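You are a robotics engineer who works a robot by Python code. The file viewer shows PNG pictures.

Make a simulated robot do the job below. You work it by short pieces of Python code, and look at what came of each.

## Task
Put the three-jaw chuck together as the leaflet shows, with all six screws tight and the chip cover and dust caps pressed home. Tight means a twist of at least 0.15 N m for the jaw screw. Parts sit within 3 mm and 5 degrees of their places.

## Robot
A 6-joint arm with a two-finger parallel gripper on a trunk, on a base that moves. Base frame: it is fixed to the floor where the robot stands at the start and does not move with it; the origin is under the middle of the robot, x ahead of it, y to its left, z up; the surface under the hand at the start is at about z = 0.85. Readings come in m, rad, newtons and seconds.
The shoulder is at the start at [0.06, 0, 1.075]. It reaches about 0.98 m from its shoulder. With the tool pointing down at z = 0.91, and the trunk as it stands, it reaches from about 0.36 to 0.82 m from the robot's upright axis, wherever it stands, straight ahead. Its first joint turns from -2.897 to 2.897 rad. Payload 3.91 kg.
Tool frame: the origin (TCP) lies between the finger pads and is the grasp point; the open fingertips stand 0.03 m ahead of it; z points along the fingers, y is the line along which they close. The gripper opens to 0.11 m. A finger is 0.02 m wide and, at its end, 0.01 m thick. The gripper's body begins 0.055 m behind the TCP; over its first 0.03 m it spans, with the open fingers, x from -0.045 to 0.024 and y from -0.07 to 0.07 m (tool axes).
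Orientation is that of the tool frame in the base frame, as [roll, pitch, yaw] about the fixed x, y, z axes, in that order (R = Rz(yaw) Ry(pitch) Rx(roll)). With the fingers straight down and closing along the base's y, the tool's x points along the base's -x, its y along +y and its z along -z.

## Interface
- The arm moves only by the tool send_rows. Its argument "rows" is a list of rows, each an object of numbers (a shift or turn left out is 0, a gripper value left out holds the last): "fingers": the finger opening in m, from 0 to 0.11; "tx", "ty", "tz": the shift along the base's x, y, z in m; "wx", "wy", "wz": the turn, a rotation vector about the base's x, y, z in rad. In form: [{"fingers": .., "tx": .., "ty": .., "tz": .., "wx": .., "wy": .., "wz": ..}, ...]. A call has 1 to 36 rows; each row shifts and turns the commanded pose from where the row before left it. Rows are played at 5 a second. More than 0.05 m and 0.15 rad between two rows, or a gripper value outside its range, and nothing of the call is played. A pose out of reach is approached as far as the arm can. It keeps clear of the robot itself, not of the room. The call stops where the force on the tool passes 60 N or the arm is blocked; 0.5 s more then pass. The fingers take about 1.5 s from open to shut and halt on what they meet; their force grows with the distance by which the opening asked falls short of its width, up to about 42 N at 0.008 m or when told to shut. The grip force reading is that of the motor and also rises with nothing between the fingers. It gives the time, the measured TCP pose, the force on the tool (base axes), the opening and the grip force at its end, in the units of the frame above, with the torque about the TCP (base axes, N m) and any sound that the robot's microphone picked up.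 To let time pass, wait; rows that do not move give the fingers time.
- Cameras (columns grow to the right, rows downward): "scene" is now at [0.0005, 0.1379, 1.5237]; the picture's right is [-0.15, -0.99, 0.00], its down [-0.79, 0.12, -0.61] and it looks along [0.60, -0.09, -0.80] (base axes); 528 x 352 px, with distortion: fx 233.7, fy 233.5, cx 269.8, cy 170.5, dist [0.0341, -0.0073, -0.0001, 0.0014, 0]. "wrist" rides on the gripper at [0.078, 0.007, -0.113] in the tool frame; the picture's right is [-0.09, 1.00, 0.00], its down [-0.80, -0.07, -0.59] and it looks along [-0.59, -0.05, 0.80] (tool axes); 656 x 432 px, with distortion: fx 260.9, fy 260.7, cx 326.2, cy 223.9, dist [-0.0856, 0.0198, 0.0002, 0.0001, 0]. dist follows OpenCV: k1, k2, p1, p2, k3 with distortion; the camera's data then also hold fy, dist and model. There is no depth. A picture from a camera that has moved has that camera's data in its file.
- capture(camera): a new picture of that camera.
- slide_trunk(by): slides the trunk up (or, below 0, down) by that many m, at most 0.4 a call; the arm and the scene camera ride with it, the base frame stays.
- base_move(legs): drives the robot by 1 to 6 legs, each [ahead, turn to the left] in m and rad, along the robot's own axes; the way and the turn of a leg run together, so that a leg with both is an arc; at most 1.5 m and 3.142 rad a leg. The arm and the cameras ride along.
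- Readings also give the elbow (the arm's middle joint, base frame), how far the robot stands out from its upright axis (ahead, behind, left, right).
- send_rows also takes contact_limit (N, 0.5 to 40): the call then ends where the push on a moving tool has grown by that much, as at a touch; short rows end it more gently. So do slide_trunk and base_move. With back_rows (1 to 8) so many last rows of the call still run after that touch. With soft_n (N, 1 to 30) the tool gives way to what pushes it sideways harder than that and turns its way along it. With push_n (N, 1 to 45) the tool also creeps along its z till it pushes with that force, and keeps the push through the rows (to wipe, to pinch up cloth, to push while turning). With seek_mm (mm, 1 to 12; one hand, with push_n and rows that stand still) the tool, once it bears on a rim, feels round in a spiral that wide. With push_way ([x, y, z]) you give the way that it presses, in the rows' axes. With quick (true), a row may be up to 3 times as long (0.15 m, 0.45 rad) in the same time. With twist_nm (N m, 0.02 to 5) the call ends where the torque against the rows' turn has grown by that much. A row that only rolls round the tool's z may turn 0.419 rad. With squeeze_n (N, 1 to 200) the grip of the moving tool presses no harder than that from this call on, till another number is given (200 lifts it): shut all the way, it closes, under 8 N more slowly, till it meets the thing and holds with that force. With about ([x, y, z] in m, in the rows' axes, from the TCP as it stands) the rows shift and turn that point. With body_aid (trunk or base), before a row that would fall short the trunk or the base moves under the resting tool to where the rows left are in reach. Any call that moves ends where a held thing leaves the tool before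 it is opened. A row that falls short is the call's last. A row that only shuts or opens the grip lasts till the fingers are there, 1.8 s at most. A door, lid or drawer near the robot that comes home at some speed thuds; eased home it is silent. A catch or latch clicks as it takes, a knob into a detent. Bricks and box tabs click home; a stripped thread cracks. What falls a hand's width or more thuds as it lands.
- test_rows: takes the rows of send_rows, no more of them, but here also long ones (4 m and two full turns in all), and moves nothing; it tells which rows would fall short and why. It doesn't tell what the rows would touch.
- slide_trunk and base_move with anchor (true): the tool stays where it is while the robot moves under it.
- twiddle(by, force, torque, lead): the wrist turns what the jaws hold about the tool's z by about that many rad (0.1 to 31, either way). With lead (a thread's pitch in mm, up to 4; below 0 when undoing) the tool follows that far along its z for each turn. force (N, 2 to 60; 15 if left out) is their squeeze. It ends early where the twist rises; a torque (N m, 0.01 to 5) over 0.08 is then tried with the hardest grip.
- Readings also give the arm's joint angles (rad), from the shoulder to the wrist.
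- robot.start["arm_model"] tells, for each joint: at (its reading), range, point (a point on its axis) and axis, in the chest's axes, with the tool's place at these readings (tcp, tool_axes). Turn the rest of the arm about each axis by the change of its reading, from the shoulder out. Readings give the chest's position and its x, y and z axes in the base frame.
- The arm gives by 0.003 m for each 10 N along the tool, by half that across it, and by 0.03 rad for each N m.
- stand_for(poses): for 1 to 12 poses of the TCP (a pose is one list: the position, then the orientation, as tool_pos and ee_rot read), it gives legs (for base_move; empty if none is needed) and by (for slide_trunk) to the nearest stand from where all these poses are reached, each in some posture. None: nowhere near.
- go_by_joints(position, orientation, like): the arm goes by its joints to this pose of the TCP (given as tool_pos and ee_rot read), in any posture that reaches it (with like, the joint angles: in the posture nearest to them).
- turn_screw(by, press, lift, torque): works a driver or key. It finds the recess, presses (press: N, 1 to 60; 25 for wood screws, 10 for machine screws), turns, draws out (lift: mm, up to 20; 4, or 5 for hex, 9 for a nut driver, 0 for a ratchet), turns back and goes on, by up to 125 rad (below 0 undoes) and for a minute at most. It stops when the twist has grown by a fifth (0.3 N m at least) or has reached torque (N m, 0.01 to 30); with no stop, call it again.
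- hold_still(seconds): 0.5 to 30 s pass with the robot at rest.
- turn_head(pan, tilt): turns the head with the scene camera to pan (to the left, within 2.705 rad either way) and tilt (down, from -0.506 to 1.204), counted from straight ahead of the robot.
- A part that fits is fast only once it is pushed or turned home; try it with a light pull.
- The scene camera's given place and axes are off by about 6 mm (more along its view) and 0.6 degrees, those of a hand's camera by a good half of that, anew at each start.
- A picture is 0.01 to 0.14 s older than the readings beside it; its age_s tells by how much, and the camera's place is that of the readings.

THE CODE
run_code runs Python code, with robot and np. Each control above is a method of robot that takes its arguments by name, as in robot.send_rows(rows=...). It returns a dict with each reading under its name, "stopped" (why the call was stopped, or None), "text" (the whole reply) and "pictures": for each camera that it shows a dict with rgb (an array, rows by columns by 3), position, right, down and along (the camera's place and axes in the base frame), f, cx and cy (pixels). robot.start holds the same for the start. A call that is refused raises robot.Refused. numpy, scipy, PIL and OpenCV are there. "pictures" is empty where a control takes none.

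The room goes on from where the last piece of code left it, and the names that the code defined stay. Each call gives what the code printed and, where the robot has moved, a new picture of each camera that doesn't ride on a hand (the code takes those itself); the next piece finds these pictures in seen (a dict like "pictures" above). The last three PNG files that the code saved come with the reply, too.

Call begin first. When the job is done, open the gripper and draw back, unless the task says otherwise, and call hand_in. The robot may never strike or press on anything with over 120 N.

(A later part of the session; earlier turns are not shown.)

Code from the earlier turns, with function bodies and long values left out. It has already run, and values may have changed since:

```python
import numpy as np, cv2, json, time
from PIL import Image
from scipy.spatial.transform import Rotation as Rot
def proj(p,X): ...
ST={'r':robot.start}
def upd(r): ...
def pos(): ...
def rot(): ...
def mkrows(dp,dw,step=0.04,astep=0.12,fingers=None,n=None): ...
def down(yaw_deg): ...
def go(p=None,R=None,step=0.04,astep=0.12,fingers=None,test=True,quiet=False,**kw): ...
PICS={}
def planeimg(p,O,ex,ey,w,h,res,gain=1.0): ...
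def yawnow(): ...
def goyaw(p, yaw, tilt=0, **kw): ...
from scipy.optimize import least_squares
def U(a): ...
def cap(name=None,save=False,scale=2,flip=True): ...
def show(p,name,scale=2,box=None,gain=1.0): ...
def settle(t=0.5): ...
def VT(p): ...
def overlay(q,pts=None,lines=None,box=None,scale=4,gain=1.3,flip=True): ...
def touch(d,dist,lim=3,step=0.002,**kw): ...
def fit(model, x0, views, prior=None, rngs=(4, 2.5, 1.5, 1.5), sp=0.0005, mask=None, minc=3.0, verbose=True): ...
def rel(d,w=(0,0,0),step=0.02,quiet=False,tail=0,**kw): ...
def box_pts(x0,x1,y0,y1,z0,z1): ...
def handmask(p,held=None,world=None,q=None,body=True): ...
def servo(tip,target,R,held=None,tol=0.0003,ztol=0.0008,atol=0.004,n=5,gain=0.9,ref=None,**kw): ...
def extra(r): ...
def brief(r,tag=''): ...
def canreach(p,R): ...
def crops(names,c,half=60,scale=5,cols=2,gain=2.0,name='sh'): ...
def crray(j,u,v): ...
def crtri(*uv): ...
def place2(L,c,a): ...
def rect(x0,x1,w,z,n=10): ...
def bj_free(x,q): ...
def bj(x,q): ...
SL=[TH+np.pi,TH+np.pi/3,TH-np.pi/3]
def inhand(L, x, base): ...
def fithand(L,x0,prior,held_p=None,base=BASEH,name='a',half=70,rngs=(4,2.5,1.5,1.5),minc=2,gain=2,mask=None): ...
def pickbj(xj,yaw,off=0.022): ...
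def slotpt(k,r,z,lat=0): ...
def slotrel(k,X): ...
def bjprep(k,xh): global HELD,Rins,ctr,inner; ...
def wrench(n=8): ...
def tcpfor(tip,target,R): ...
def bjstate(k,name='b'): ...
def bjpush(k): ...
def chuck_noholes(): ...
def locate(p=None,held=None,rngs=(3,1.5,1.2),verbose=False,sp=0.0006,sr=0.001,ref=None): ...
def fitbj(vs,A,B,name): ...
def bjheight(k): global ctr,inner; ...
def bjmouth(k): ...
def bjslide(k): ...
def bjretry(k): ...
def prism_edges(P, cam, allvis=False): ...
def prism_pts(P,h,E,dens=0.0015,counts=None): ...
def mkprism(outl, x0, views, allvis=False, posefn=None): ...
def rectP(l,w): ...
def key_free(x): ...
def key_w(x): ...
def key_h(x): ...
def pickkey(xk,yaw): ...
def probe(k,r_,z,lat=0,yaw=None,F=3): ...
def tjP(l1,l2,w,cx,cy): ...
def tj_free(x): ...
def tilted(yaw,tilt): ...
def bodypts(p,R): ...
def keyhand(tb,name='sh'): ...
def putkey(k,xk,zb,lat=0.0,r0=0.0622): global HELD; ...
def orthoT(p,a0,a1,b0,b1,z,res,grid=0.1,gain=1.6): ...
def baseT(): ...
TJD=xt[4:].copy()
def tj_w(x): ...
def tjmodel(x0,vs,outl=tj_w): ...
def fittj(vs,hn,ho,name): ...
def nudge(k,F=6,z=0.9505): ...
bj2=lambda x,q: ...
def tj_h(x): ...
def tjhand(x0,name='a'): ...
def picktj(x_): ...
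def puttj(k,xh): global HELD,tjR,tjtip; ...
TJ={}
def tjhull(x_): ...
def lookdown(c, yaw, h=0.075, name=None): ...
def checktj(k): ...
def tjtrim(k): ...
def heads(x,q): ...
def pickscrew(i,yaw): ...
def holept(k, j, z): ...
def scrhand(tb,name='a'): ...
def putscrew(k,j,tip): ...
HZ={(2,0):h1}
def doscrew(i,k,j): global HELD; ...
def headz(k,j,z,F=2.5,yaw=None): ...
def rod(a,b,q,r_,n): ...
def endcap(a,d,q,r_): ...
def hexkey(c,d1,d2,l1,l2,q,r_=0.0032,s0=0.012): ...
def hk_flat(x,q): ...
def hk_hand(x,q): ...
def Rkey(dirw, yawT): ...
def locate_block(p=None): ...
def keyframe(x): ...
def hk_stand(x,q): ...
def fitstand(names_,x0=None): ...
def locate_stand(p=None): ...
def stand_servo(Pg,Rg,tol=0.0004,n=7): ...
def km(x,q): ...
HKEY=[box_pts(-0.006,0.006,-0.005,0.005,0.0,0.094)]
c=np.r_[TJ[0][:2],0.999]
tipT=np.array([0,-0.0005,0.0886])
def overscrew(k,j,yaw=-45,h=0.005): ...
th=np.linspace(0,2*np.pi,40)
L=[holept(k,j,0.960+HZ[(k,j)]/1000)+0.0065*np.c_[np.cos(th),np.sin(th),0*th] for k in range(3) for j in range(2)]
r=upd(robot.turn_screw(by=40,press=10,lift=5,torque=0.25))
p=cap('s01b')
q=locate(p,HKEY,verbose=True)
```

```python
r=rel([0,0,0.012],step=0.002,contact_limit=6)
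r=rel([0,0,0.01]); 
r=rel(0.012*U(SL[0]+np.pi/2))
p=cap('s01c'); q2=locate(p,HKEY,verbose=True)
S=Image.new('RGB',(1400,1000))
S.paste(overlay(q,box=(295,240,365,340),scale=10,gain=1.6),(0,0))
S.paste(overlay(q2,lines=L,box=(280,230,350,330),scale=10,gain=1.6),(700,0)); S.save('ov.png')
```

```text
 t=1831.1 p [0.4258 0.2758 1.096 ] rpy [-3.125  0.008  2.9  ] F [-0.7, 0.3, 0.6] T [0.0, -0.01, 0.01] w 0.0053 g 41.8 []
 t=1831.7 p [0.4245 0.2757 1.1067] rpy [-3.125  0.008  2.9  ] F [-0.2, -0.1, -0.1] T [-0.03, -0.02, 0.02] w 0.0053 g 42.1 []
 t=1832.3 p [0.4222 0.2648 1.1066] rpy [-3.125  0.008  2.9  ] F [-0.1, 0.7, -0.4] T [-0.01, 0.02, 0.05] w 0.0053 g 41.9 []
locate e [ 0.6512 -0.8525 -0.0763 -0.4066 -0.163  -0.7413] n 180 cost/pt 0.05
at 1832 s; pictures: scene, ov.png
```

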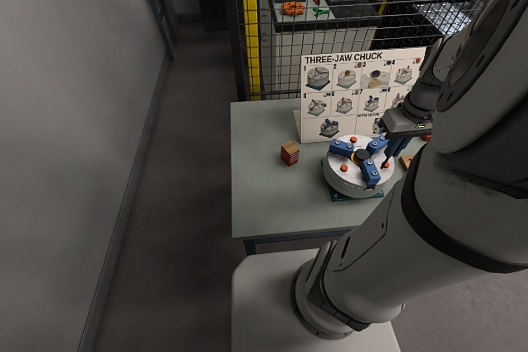

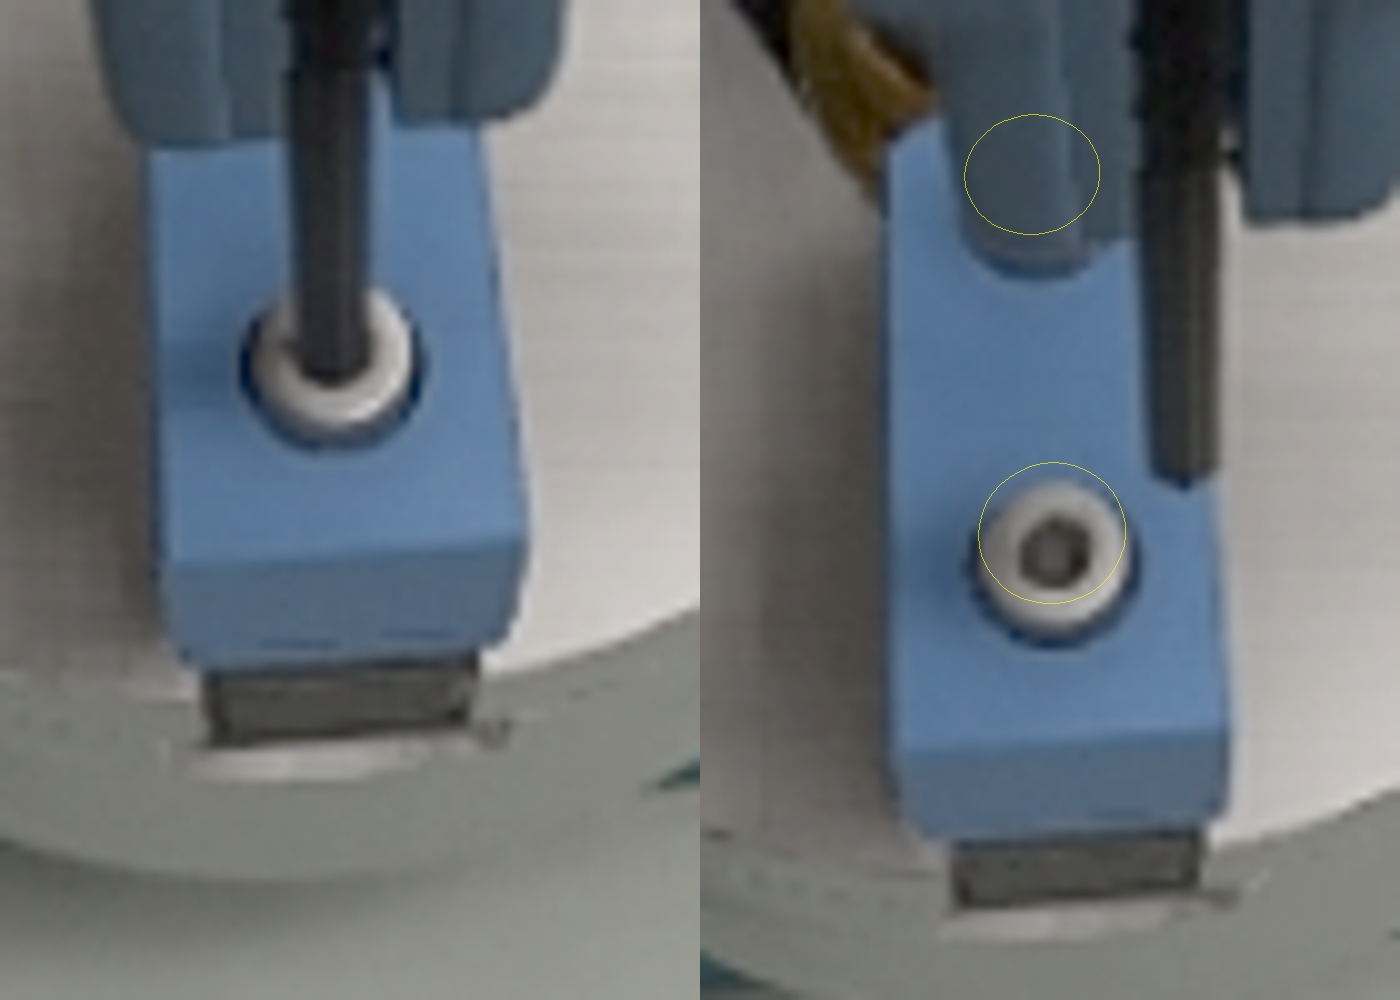

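```python
print(TJD)
x,_=fit(km,[0,0,0.088,0.0032],[VT(PICS['s01c'])],prior=[0.003,0.003,0.01,0.001],sp=1e-5)
vs=[]
for yaw,off in ((-14.7,(0.0,0.035)),(-104.7,(0.0,-0.0)),(75.3,(0,0))):
    c=slotpt(0,0.062,1.105)
    R=down(yaw); c=c-0.03*R.apply([1,0,0])+off[1]*R.apply([0,1,0])
    goyaw(c,yaw,quiet=True); settle()
    vs.append(locate(cap('m%d'%len(vs)),HKEY))
S=Image.new('RGB',(1800,700))
for i,q in enumerate(vs):
    uv=proj(q,slotpt(0,0.062,0.993))[0]; u,v=int(655-uv[0]),int(431-uv[1])
    S.paste(overlay(q,lines=L,box=(u-50,v-58,u+50,v+58),scale=6,gain=1.4),(600*i,0))
S.save('ov.png')
```

```text
[0.0328 0.034  0.0146 0.0069 0.0096 0.0292 0.0179 0.0072]
fit [-0.0004 -0.0004  0.0896  0.0029] n [43] cost/pt 0.03
at 1843 s; pictures: scene, ov.png
```

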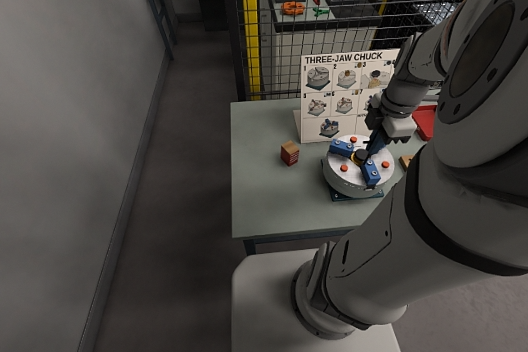

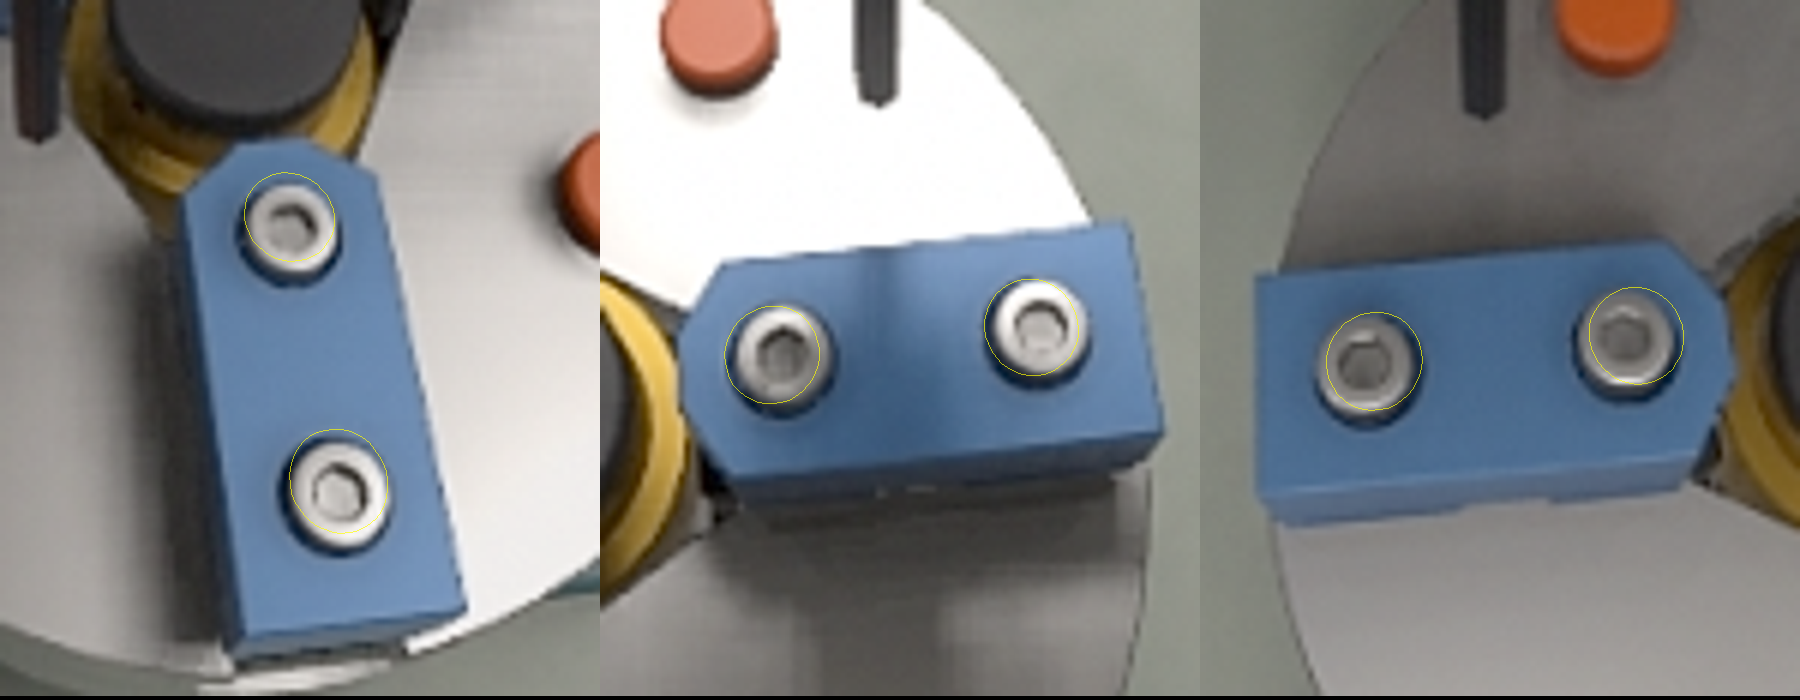

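```python
MK=handmask(PICS['m0'],HKEY)
md=tjmodel(TJ[0],vs); x_,vv=fit(md,TJ[0],vs,prior=[.003,.003,.001,.03],mask=MK,sp=0.0001,rngs=(3,2,1.5,1.5))
print(slotrel(0,TJ[0][:3]),slotrel(0,x_[:3]),np.degrees(x_[3]-SL[0]-np.pi)); TJ[0]=x_
S=Image.new('RGB',(1600,800))
for j in range(2):
    c=holept(0,j,0.960+HZ[(0,j)]/1000); A=[]
    for i,q in enumerate(vs):
        im=planeimg(q,c-[0.008,0.008,0],np.array([1,0,0.]),np.array([0,1,0.]),0.016,0.016,0.00004,1.0); S.paste(im,(400*i,400*j)); A.append(np.array(im)[:400,:400].astype(float)/np.array(im).mean())
    M=np.mean(A,0); S.paste(Image.fromarray(np.clip(M*120,0,255).astype(np.uint8)),(1200,400*j))
S.save('ov.png')
```

```text
fit [0.4427 0.268  0.9929 6.0208] n [122, 134, 134] cost/pt 0.19
[61.7   0.32 33.43] [62.66  0.62 32.95] -0.3390290545882742
at 1843 s; pictures: ov.png
```

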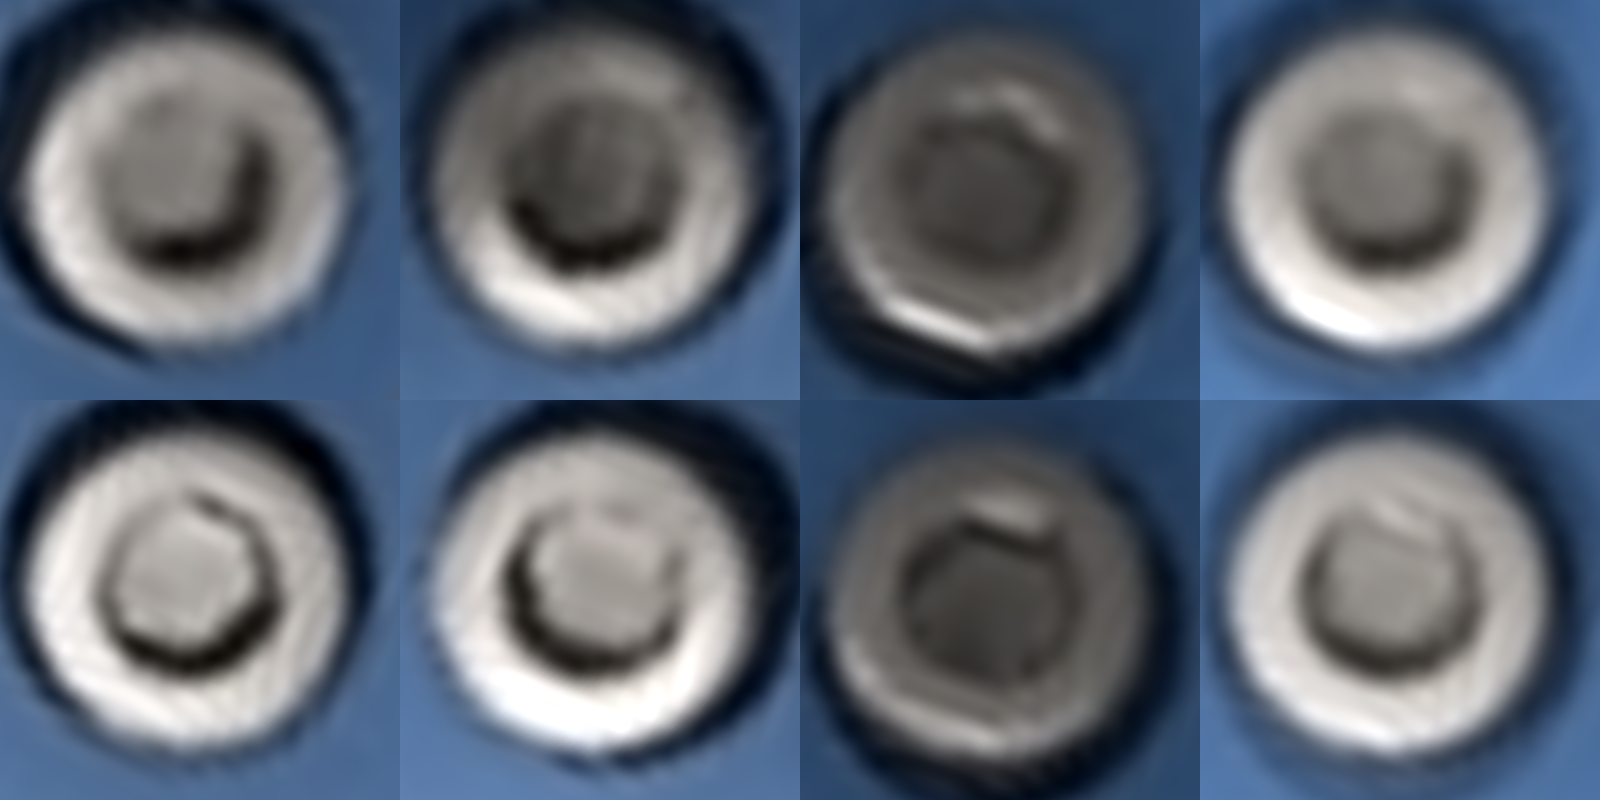

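```python
def tipnow(k,name=None):
    q=locate(cap(name),HKEY); return slotrel(k,q['t']+q['Rt']@tipT)
q=overscrew(0,1,yaw=-20,h=0.002)
r=touch([0,0,-1],0.009,3.0,0.0005); brief(r); print(tipnow(0,'i1'), slotrel(0,holept(0,1,0.9984)))
print(wrench(3))
show(PICS['i1'],'i1',scale=10,box=(295,240,365,340),gain=1.5)
```

```text
servo off mm [-0.09 -0.16  0.05] mrad [ 2.7 -1.3 -3.1] it 5 F [-0.7, -0.2, 0.2]
 t=1852.4 p [0.4256 0.2736 1.0824] rpy [3.138 0.    2.789] F [0.3, 0.1, 1.1] T [0.0, 0.01, 0.02] w 0.0053 g 41.8 ["stopped in row 18: the force on the tool changed by as much as was asked; the commanded pose now lies on the row's line, as far along as the tool got"]
[80.91  0.44 33.16] [80.66  0.51 38.43]
(array([-0.0567, -0.0567,  0.1767]), array([ 0.0067, -0.0133,  0.0133]))
at 1854 s; pictures: scene, i1.png
```

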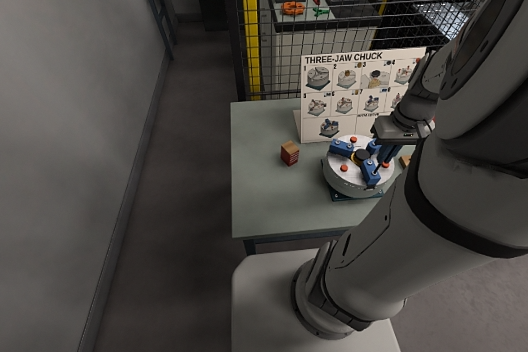

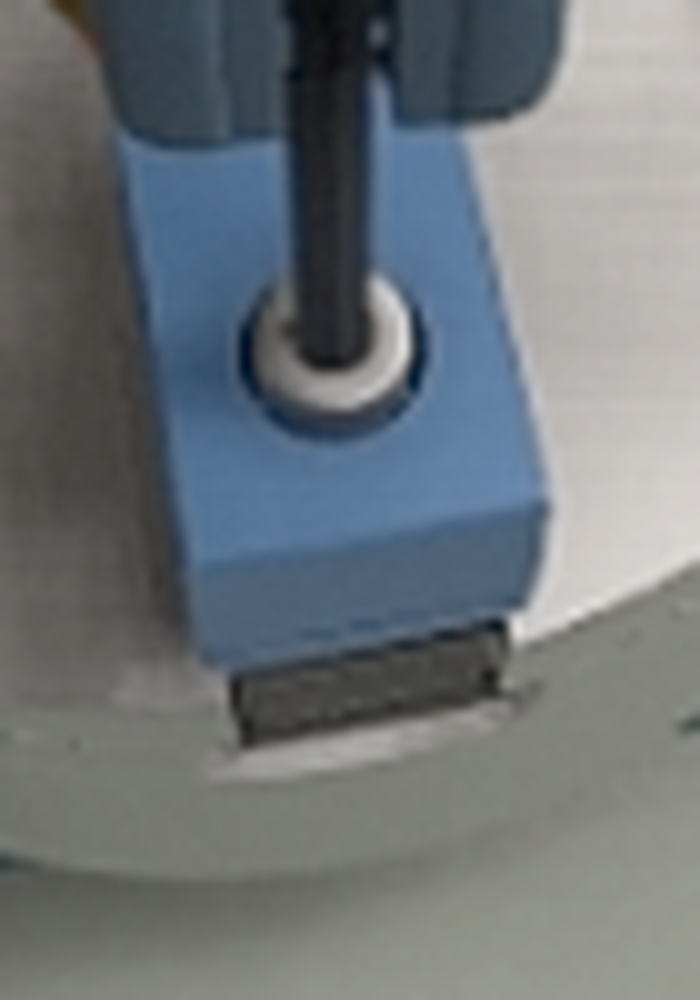

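```python
def stroke(ang,tw=0.2,step=0.1,lead=0.00125,**kw):
    n=int(np.ceil(abs(ang)/step-1e-6)); a=ang/n
    rows=[dict(wz=-a,tz=-lead*a/(2*np.pi)) for i in range(n)]
    ab=rot().apply(tipT); ab[2]=0
    return upd(robot.send_rows(rows=rows,twist_nm=tw,about=[float(v) for v in ab],**kw))
for i in range(3):
    r=stroke(np.pi/3); brief(r); print(tipnow(0),yawnow(),r['joint angles'][6])
    if r['stopped']: break
p=cap('i2'); show(p,'i2',scale=5,box=(230,200,430,350),gain=1.3)
```

```text
t=1856.5 p [0.4259 0.2734 1.0822] rpy [ 3.141 -0.002  1.749] F [-2.5, 0.4, 0.6] T [0.09, 0.24, 0.03] w 0.0053 g 41.9 []
[80.89  0.81 33.16] -79.78968163161902 0.536
 t=1859.2 p [0.4253 0.2731 1.08  ] rpy [-3.139 -0.003  0.7  ] F [-2.3, 1.5, 0.8] T [0.1, 0.17, -0.01] w 0.0053 g 41.7 []
[80.39  0.65 33.1 ] -139.89295434084238 1.58
 t=1861.7 p [0.4256 0.2734 1.0818] rpy [-3.139  0.001 -0.343] F [1.5, 2.2, 1.1] T [0.24, -0.06, 0.02] w 0.0053 g 41.8 []
[80.82 -1.16 32.06] 160.34754762701277 2.625
at 1862 s; pictures: scene, i2.png
```

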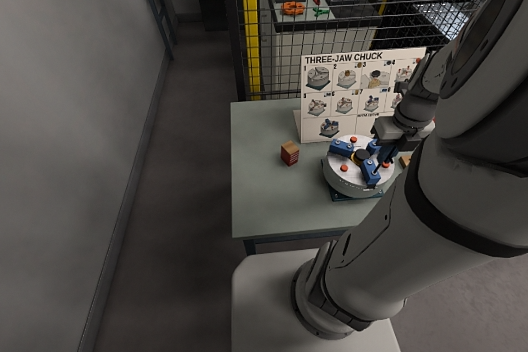

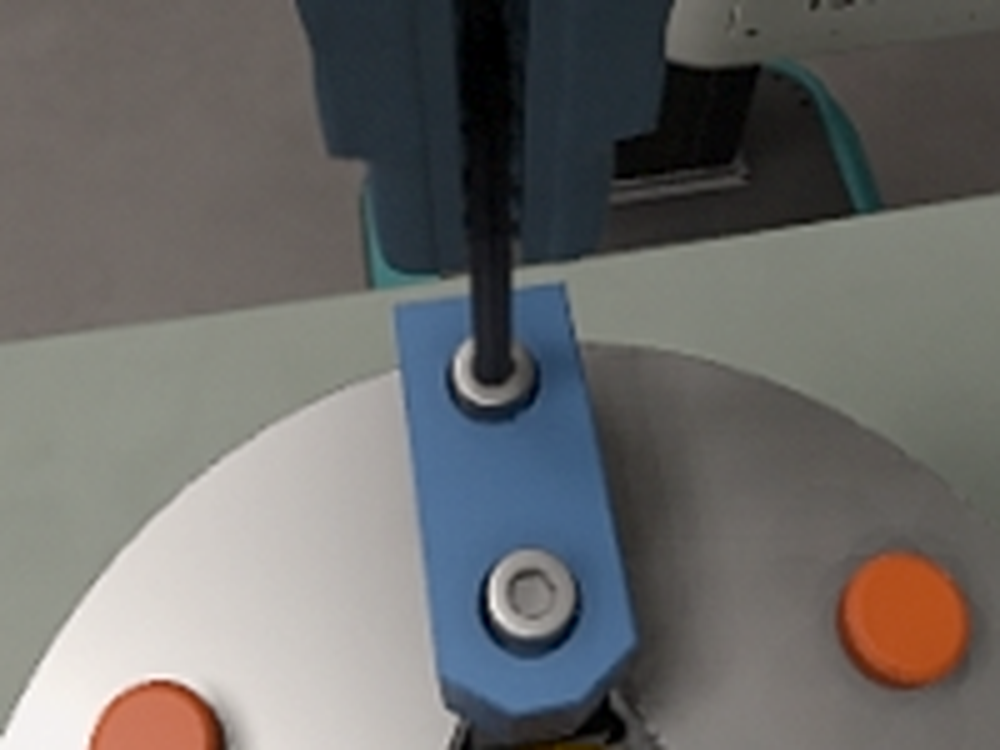

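```python
def jawfit(k,q,verbose=True):
    # radial place of the top jaw from one view
    x0=TJ[k].copy(); md=mkprism(tj_w,x0,[q],allvis=True)
    others=[holept(k,j,0.960+HZ[(k,j)]/1000)+box_pts(-.007,.007,-.007,.007,-.006,0) for j in range(2)]
    mk=handmask(q['p'],HKEY,others,q)
    x_,vv=fit(md,x0,[q],prior=[.002,.002,1e-5,.002],mask=mk,sp=1e-5,rngs=(3,2,1.5),verbose=False)
    d=slotrel(k,x_[:3]); d0=slotrel(k,x0[:3])
    TJ[k][:2]=x0[:2]+(d[0]-d0[0])/1000*U(SL[k])[:2]
    if verbose: print('jaw',k,'r %.2f lat %.2f (was %.2f %.2f)'%(d[0],d[1],d0[0],d0[1]))
    return d
def loc(name=None):
    p=cap(name); q=locate(p,HKEY); q['p']=p; return q
def roll(ang,step=0.35):
    n=int(np.ceil(abs(ang)/step-1e-6)); zt=rot().apply([0,0,-1.])
    return upd(robot.send_rows(rows=[dict(wx=float(zt[0]*ang/n),wy=float(zt[1]*ang/n),wz=float(zt[2]*ang/n))]*n))
HZ[(0,1)]-=0.6
y_end=yawnow()
roll(0.05); r=rel([0,0,0.009],step=0.003)
q=loc('j1'); jawfit(0,q)
roll(np.radians(300)-0.05); print(yawnow(),ST['r']['joint angles'])
q=loc('j2'); jawfit(0,q); print(slotrel(0,q['t']+q['Rt']@tipT))
show(PICS['j2'],'j2',scale=5,box=(230,200,430,350),gain=1.3)
```

```text
t=1863.1 p [0.4238 0.2733 1.0907] rpy [ 3.136  0.    -0.303] F [0.2, 0.3, -1.5] T [-0.02, -0.02, -0.01] w 0.0053 g 41.9 []
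jaw 0 r 62.01 lat 0.68 (was 62.66 0.62)
100.07238757925016 [0.593, -0.093, 0.0, 2.272, -0.009, 0.955, -2.597]
jaw 0 r 61.97 lat 1.07 (was 62.01 0.62)
[80.53  2.61 41.54]
at 1867 s; pictures: scene, j2.png
```

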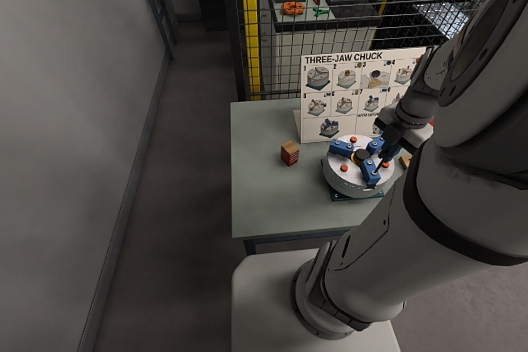

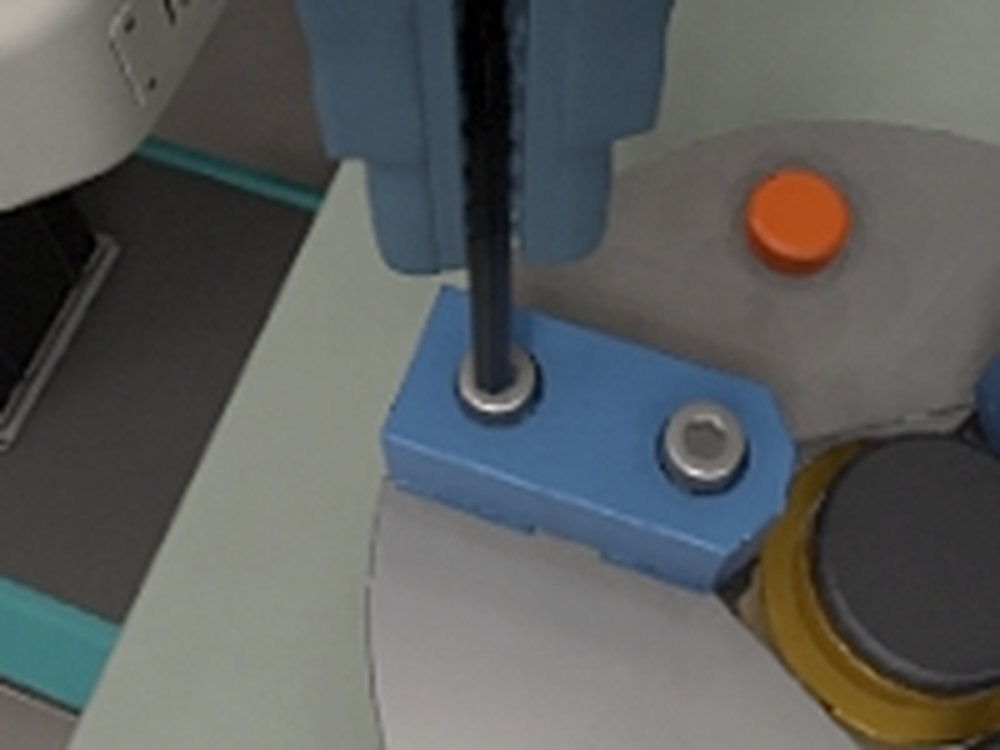

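```python
def stroke(ang,tw=0.2,step=0.1,lead=0.00125,**kw):
    n=int(np.ceil(abs(ang)/step-1e-6)); a=ang/n
    rows=[dict(wz=-a,tz=-lead*a/(2*np.pi)) for i in range(n)]
    return upd(robot.send_rows(rows=rows,twist_nm=tw,**kw))
def engage(k,j,yaw):
    c=holept(k,j,0.960+HZ[(k,j)]/1000+0.002)
    q=servo(tipT,c,down(yaw),HKEY,tol=0.0004,ztol=0.001,n=6,atol=0.007)
    r=touch([0,0,-1],0.010,3.0,0.0005); d=tipnow(k); print('engage tip',d,'depth %.2f'%(HZ[(k,j)]-d[2]),'F',r['contact_force'],r['stopped'] is not None)
    return HZ[(k,j)]-d[2],d
dep,d=engage(0,1,103)
if dep>3.5:
    HZ[(0,1)]=d[2]+5.2
    for i in range(5):
        r=stroke(np.pi/3); brief(r); print(tipnow(0),yawnow(),r['joint angles'][6])
        if r['stopped']: break
p=cap('i2'); show(p,'i2',scale=5,box=(230,200,430,350),gain=1.3)
```

```text
servo off mm [-0.11 -0.38  0.84] mrad [-6.   0.   2.7] it 6 F [-0.7, -0.1, -0.2]
engage tip [79.81  0.91 37.17] depth 0.59 F [0.4, -0.7, 1.0] True
at 1872 s; pictures: scene, i2.png
```

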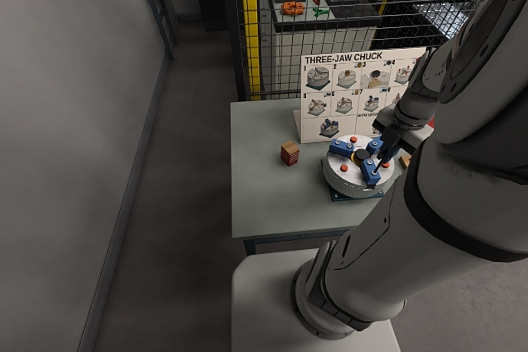

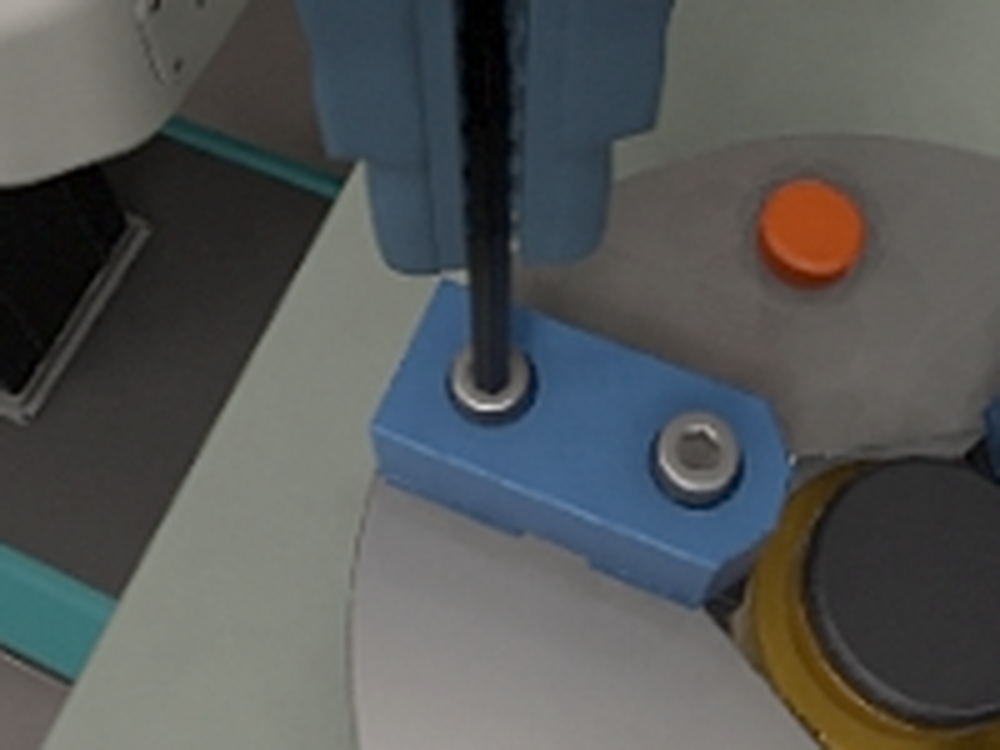

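```python
for a in (0,0.1,0.1,-0.1,-0.1,-0.1,-0.1):
    r=upd(robot.send_rows(rows=[dict(wz=a/3)]*3+[{}]*2,push_n=5)); d=tipnow(0); print(a,round(yawnow(),1),d,r['contact_force'],r['wrist_torque'],extra(r))
    if HZ[(0,1)]-d[2]>3.5: break
```

```text
0 103.2 [79.79  0.92 37.15] [0.4, 0.1, 2.8] [-0.01, -0.04, -0.04] ['mean force: [-0.12, 0.28, 4.33]']
0.1 108.9 [80.17  1.01 36.58] [-1.0, 0.3, 5.3] [0.07, 0.05, 0.01] ['mean force: [-0.38, -0.04, 3.93]']
0.1 114.6 [79.97  1.1  37.31] [-0.1, 1.2, 2.6] [0.02, 0.01, 0.03] ['mean force: [-0.21, 0.41, 5.5]']
-0.1 108.8 [79.76  1.11 37.48] [-0.6, -0.2, 2.1] [0.0, 0.0, 0.02] ['mean force: [-0.05, 0.27, 4.83]']
-0.1 103.5 [79.96  1.29 37.18] [0.5, 0.3, 1.6] [-0.03, 0.01, 0.01] ['mean force: [-0.2, 0.2, 5.49]']
-0.1 97.6 [80.06  1.24 37.17] [-0.4, -0.2, 2.3] [-0.03, -0.05, -0.01] ['mean force: [0.1, 0.25, 4.37]']
-0.1 91.9 [79.95  1.03 37.25] [-0.7, 0.5, 2.9] [0.05, 0.04, -0.01] ['mean force: [-0.1, -0.14, 5.55]']
at 1881 s; pictures: scene
```

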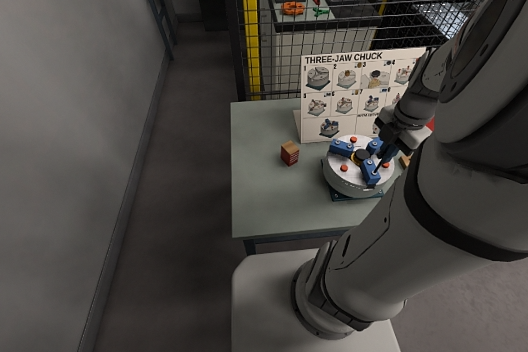

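```python
cap('i3')
rel([0,0,0.012],quiet=True); R=rot(); rel(-0.02*R.apply([1,0,0]),quiet=True); settle()
q=loc('i4'); jawfit(0,q)
S=Image.new('RGB',(1600,800))
for i,n in enumerate(['i1','i2','i3']):
    S.paste(overlay(VT(PICS[n]),box=(316,263,341,288),scale=16,gain=1.3),(400*i,0))
for j in range(2):
    c=holept(0,j,0.960+HZ[(0,j)]/1000)
    S.paste(planeimg(q,c-[0.008,0.008,0],np.array([1,0,0.]),np.array([0,1,0.]),0.016,0.016,0.00004,1.2),(400*j,400))
S.save('ov.png')
```

```text
jaw 0 r 61.97 lat 1.00 (was 61.97 0.62)
at 1883 s; pictures: scene, ov.png
```

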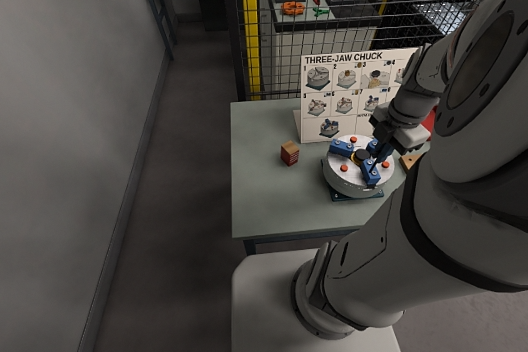

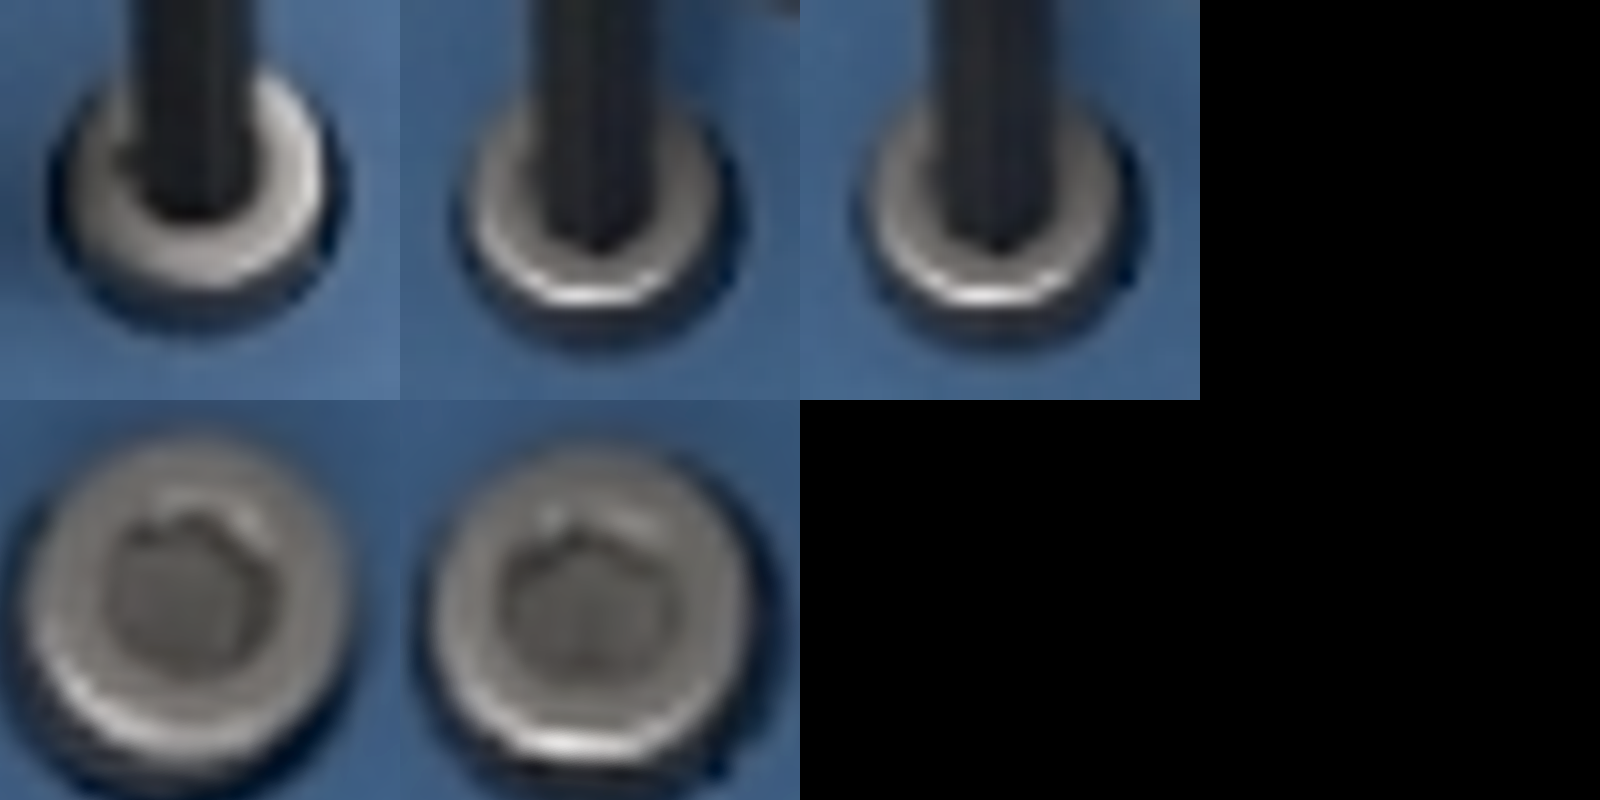

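```python
tipT=np.array([0.0003,-0.0003,0.0886])
go(tcpfor(tipT,holept(0,1,1.006),down(100)),down(100),quiet=True)
dep,d=engage(0,1,100)
if dep<3.5:
    r=upd(robot.send_rows(rows=[{}]*3,push_n=6,seek_mm=2)); brief(r); d=tipnow(0,'i5'); print(d,HZ[(0,1)]-d[2])
q=loc('i5'); jawfit(0,q)
overlay(VT(PICS['i5']),box=(316,263,341,288),scale=16,gain=1.3).save('ov.png')
```

```text
servo off mm [-0.16 -0.11  0.87] mrad [ 3.1  0.3 -3.7] it 1 F [0.0, -0.2, 0.5]
engage tip [81.46  0.42 37.23] depth 0.53 F [-0.4, -0.1, -0.1] True
 t=1903.1 p [0.424  0.2724 1.0826] rpy [-3.135  0.01  -1.391] F [1.0, 1.1, 2.0] T [0.11, -0.07, 0.0] w 0.0053 g 42.1 ['mean force: [0.37, -0.15, 5.48]', 'the tool went since the first touch: [-0.0006, -0.0009, -0.0033]']
[81.74  0.61 34.3 ] 3.460000000000001
jaw 0 r 63.10 lat 0.82 (was 61.97 0.62)
at 1903 s; pictures: scene, ov.png
```

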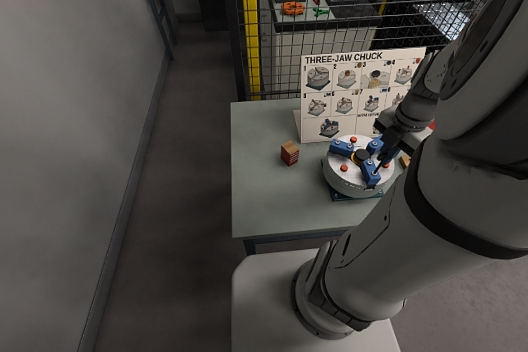

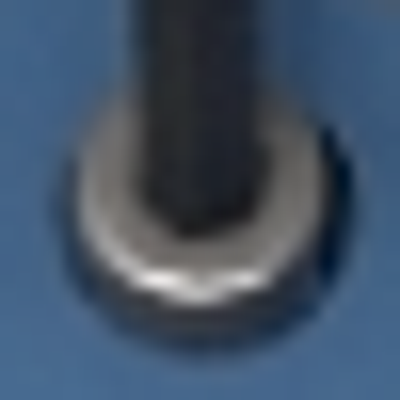

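```python
for i in range(5):
    r=stroke(np.pi/3,lead=0,push_n=4); brief(r); print(tipnow(0),round(yawnow(),1),r['joint angles'][6])
    if r['stopped']: break
q=loc('i6'); jawfit(0,q); show(PICS['i6'],'i2',scale=5,box=(230,200,430,350),gain=1.3)
```

```text
t=1905.7 p [0.4234 0.2729 1.0809] rpy [-3.138  0.014 -2.443] F [1.9, 3.8, 6.2] T [0.24, -0.06, 0.03] w 0.0053 g 41.7 []
[81.24 -0.15 31.98] 40.0 -1.578
 t=1908.3 p [0.4234 0.2728 1.0807] rpy [3.137 0.01  2.793] F [1.6, 1.1, 2.7] T [0.25, -0.05, -0.01] w 0.0053 g 42.5 []
[81.58  0.16 31.75] -20.0 -0.527
 t=1910.9 p [0.4234 0.2734 1.0804] rpy [3.139 0.004 1.746] F [1.2, 2.9, 5.8] T [0.28, -0.09, 0.01] w 0.0053 g 42.4 []
[82.24 -0.17 32.04] -80.0 0.532
 t=1913.6 p [0.4238 0.273  1.0803] rpy [-3.134  0.002  0.7  ] F [2.4, 2.0, 2.9] T [0.2, -0.15, 0.02] w 0.0053 g 41.5 []
[81.49  0.35 31.52] -139.9 1.581
 t=1916.3 p [0.4234 0.2729 1.0801] rpy [-3.136  0.005 -0.347] F [2.2, 1.9, 3.1] T [0.15, -0.11, -0.02] w 0.0053 g 41.8 []
[81.72  0.7  31.24] 160.1 2.623
jaw 0 r 63.23 lat 0.61 (was 63.10 0.62)
at 1916 s; pictures: scene, i2.png
```

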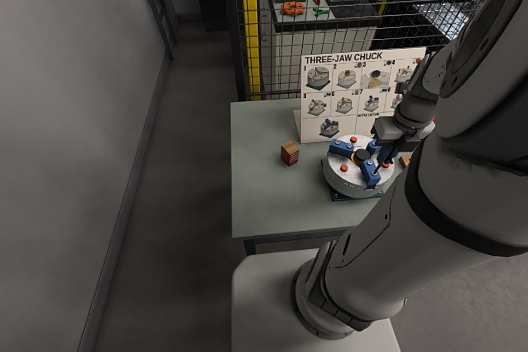

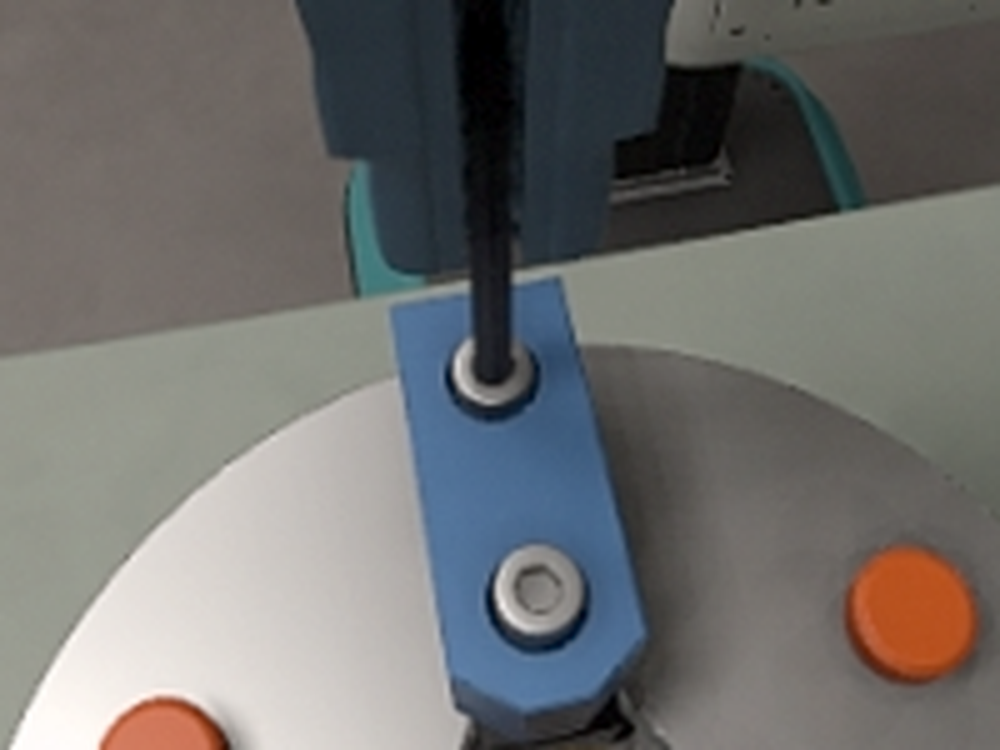

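```python
from scipy.ndimage import map_coordinates
def headfit(q,c0,occl=True,verbose=False):
    im=q['rgb'].astype(float); F=im[...,0]-0.45*im[...,2]
    c=np.array(c0,float); ang=np.radians(np.arange(0,360,7.5)); rr=np.arange(0.0044,0.0085,0.0001)
    # the key's shadow in the picture
    qt=dict(q); a=q['t']+q['Rt']@[0,-0.0004,0.03]; b=q['t']+q['Rt']@[0,-0.0004,0.0886]; A,B=proj(q,np.array([a,b]))
    for it in range(3):
        P=[]
        for t in ang:
            u=np.array([np.cos(t),np.sin(t),0]); uv=proj(q,c+rr[:,None]*u)
            if occl:
                s=np.clip(((uv-A)@(B-A))/((B-A)@(B-A)),0,1); dd=np.linalg.norm(uv-(A+s[:,None]*(B-A)),axis=1)
                if dd[8:].min()<5.2: continue
            f=map_coordinates(F,[uv[:,1],uv[:,0]],order=3,mode='nearest') if False else cv2.remap(F.astype(np.float32),uv[None,:,0].astype(np.float32),uv[None,:,1].astype(np.float32),cv2.INTER_CUBIC)[0]
            g=-np.gradient(np.convolve(np.pad(f,2,'edge'),np.ones(5)/5,'valid')); i=6+int(np.argmax(g[6:-4]))
            w=np.clip(g[max(0,i-7):i+8]-0.3*g[i],0,None)
            if g[i]<1.0: continue
            P.append(c[:2]+u[:2]*(w@rr[max(0,i-7):i+8])/w.sum())
        P=np.array(P)
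        s=least_squares(lambda x:np.r_[(np.linalg.norm(P-x[:2]/1000,axis=1)*1000-x[2]),(x[2]-RH)*3],np.r_[c[:2]*1000,RH],loss='soft_l1',f_scale=0.15); c[:2]=s.x[:2]/1000
    if verbose: print('headfit n',len(P),'r %.2f rms %.2f'%(s.x[2],np.std(s.fun[:-1])))
    return c
RH=6.3
def intool(q,c): return q['Rt'].T@(c-q['t'])*1000
for n,hz,r_ in (('i1',38.36,80.9),('i2',37.4,80.4),('i3',37.4,80.4),('i5',37.4,81.5),('i6',36.4,81.6),('s01',38.36,80.2),('s01b',38.36,81)):
    q=locate(PICS[n],HKEY); c=headfit(q,slotpt(0,r_/1000,0.960+hz/1000,0.0005),verbose=True); print(n,slotrel(0,c),'in tool',intool(q,c).round(2))
for q in vs:
    print([slotrel(0,headfit(q,slotpt(0,r_,0.9984,0.0005),occl=False,verbose=True)) for r_ in (0.045,0.081)])
```

```text
headfit n 22 r 6.31 rms 0.19
i1 [81.74  0.3  38.39] in tool [ 0.84 -0.42 83.36]
headfit n 33 r 6.28 rms 0.11
i2 [80.13  0.83 37.43] in tool [-0.22 -0.25 88.35]
headfit n 33 r 6.31 rms 0.11
i3 [80.21  0.82 37.43] in tool [-0.27 -0.3  88.4 ]
headfit n 33 r 6.31 rms 0.10
i5 [81.4   0.73 37.43] in tool [ 0.53 -0.58 85.46]
headfit n 22 r 6.29 rms 0.15
i6 [81.25  0.55 36.43] in tool [ 0.73 -0.53 83.4 ]
headfit n 31 r 6.29 rms 0.37
s01 [80.69  0.52 38.39] in tool [ 0.68 -1.32 93.05]
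headfit n 33 r 6.29 rms 0.23
s01b [81.46  0.38 38.39] in tool [ 0.67 -0.49 86.36]
headfit n 48 r 6.22 rms 0.09
headfit n 48 r 6.22 rms 0.09
[array([45.33,  0.41, 38.43]), array([81.24,  0.17, 38.43])]
headfit n 48 r 6.22 rms 0.13
headfit n 48 r 6.19 rms 0.07
[array([45.19,  0.22, 38.43]), array([81.06,  0.3 , 38.43])]
headfit n 48 r 6.33 rms 0.12
headfit n 48 r 6.35 rms 0.11
[array([45.31,  0.58, 38.43]), array([81.11,  0.66, 38.43])]
at 1916 s; pictures: none, as the robot has not moved
```

```python
tipT=np.array([0.0006,-0.0005,0.0886])
HP={(k,j):holept(k,j,0.0)+0.0004*U(SL[k]) for k in range(3) for j in range(2)}
HP[(0,1)]=slotpt(0,0.0813,0,0.0005); HZ[(0,1)]=36.4
def hexang(q,c):
    im=np.array(planeimg(q,c-[0.006,0.006,0],np.array([1,0,0.]),np.array([0,1,0.]),0.012,0.012,0.0001,1.0)).astype(float).mean(2)[:120,:120]
    im=np.log(im+10); gy,gx=np.gradient(cv2.GaussianBlur(im,(0,0),1.5)); gy=-gy
    Y,X=np.mgrid[0:120,0:120]; X=(X-60)*0.1; Y=(60-Y)*0.1; rr=np.hypot(X,Y); m=(rr>1.8)&(rr<4.3)
    z=((gx**2+gy**2)*np.exp(6j*np.arctan2(gy,gx)))[m].sum()/(gx**2+gy**2)[m].sum()
    return z
def corner(z): return (np.degrees(np.angle(z))/6+30)%60
for r_ in (0.0452,0.0811):
    Z=[hexang(q,slotpt(0,r_,0.9984,0.0004)) for q in vs]; print([(round(corner(z),1),round(abs(z),2)) for z in Z],corner(sum(Z)))
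def see(k,j,name=None):
    q=loc(name); c0=HP[(k,j)].copy(); c0[2]=0.960+HZ[(k,j)]/1000
    c=headfit(q,c0)
    if np.linalg.norm(c-c0)<0.003: HP[(k,j)]=c
    else: print('head jump',(c-c0)*1000); c=c0
    return q,c-(q['t']+q['Rt']@tipT)
def engage(k,j,yaw,verbose=True):
    R=down(yaw); log=[]
    for h in (0.005,0.004,0.003,0.002,0.0013):
        q,e=see(k,j); dp=e+[0,0,h]; dw=(R*Rot.from_matrix(q['Rt']).inv()).as_rotvec()
        if h<0.0035: dw*=0; dp[:2]*=0.8
        elif np.linalg.norm(dw)<0.006: dw*=0
        dp-=Rot.from_rotvec(dw).apply(q['Rt']@tipT)-q['Rt']@tipT
        upd(robot.send_rows(rows=mkrows(dp,dw,0.005,0.08)+[{}])); log.append(np.round(e[:2]*1000,1).tolist())
    for i in range(4):
        r=touch([0,0,-1],0.008,2.5,0.0005); q,e=see(k,j,'eng'); log.append(np.round(e*1000,1).tolist())
        if e[2]>0.002 or i==3: break
        if np.linalg.norm(e[:2])<0.00025: break
        upd(robot.send_rows(rows=mkrows(np.r_[e[:2],0.0003],np.zeros(3),0.005)+[{}]))
    if verbose: print('engage',log,'F',r['contact_force'])
    return e[2]*1000
def disengage(back=np.radians(300)):
    roll(0.04); r=rel([0,0,0.011],step=0.003,quiet=True)
    if back: roll(back-0.04)
rel([0.0005,0.0005,0],quiet=True); disengage()
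dep=engage(0,1,101); print(dep)
```

```text
[(np.float64(11.8), np.float64(0.08)), (np.float64(12.0), np.float64(0.23)), (np.float64(19.6), np.float64(0.07))] 13.27543037446156
[(np.float64(42.2), np.float64(0.2)), (np.float64(41.7), np.float64(0.06)), (np.float64(42.6), np.float64(0.36))] 42.41346704235972
engage [[1.2, 0.8], [0.5, -0.0], [-0.8, -0.7], [-0.6, 0.1], [0.5, 0.0], [-0.3, -0.2, 0.8], [-0.1, -0.3, 1.1], [0.1, 0.7, 0.4], [-0.1, -0.2, 4.9]] F [-0.4, 0.7, 0.4]
4.930516771321947
at 1934 s; pictures: scene
```

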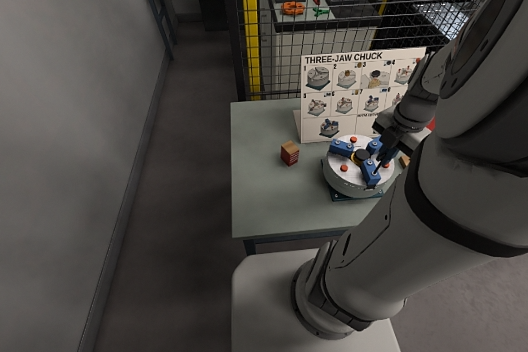

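```python
SOCK=5.2
def turn(k,j,total=300,tw=0.10,step=0.06,verbose=True):
    y0=yawnow(); done=0; stop=None
    while done<total-1:
        a=min(100,total-done); q7=ST['r']['joint angles'][6]
        r=stroke(np.radians(a),tw=tw,step=step,lead=0,push_n=4); done+=np.degrees(r['joint angles'][6]-q7)
        if r['stopped']: stop=r['stopped']; break
        if a<100: break
    HZ[(k,j)]-=1.25*done/360
    d=tipnow(k); print('turned %.0f'%done,'tip',d,'HZ %.2f'%HZ[(k,j)],'F',r['contact_force'],'T',r['wrist_torque'],'yaw %.1f'%yawnow(),extra(r) if stop else '')
    return stop
st=turn(0,1)
```

```text
turned 155 tip [81.81  0.49 30.49] HZ 35.86 F [0.2, -0.1, 1.7] T [0.03, 0.0, 0.01] yaw -54.1 ['stopped in row 18: the torque grew by the amount asked; the commanded pose is now the measured one']
at 1945 s; pictures: scene
```

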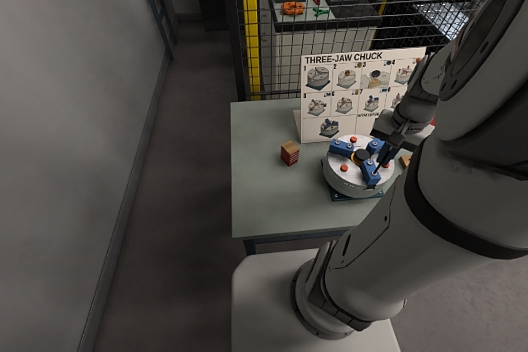

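```python
print(wrench(6))
for i in range(6):
    r=upd(robot.send_rows(rows=[dict(wz=-0.0175)]*2)); F,T=wrench(5); print(round(yawnow(),1),F.round(2),T.round(3),extra(r))
    if T[2]>0.2: break
```

```text
(array([ 0.2133, -0.065 ,  0.4867]), array([-0.0067, -0.005 ,  0.015 ]))
-56.1 [0.08 0.65 0.37] [0.056 0.016 0.1  ] []
-58.0 [0.93 2.37 0.46] [ 0.192 -0.042  0.076] []
-59.9 [0.34 0.62 0.47] [ 0.006 -0.002  0.052] []
-62.2 [0.15 0.12 0.7 ] [0.002 0.018 0.092] []
-64.1 [ 0.08 -0.07  0.32] [-0.008  0.012  0.104] []
-66.0 [ 0.25 -0.16  0.37] [-0.014  0.004  0.082] []
at 1968 s; pictures: scene
```

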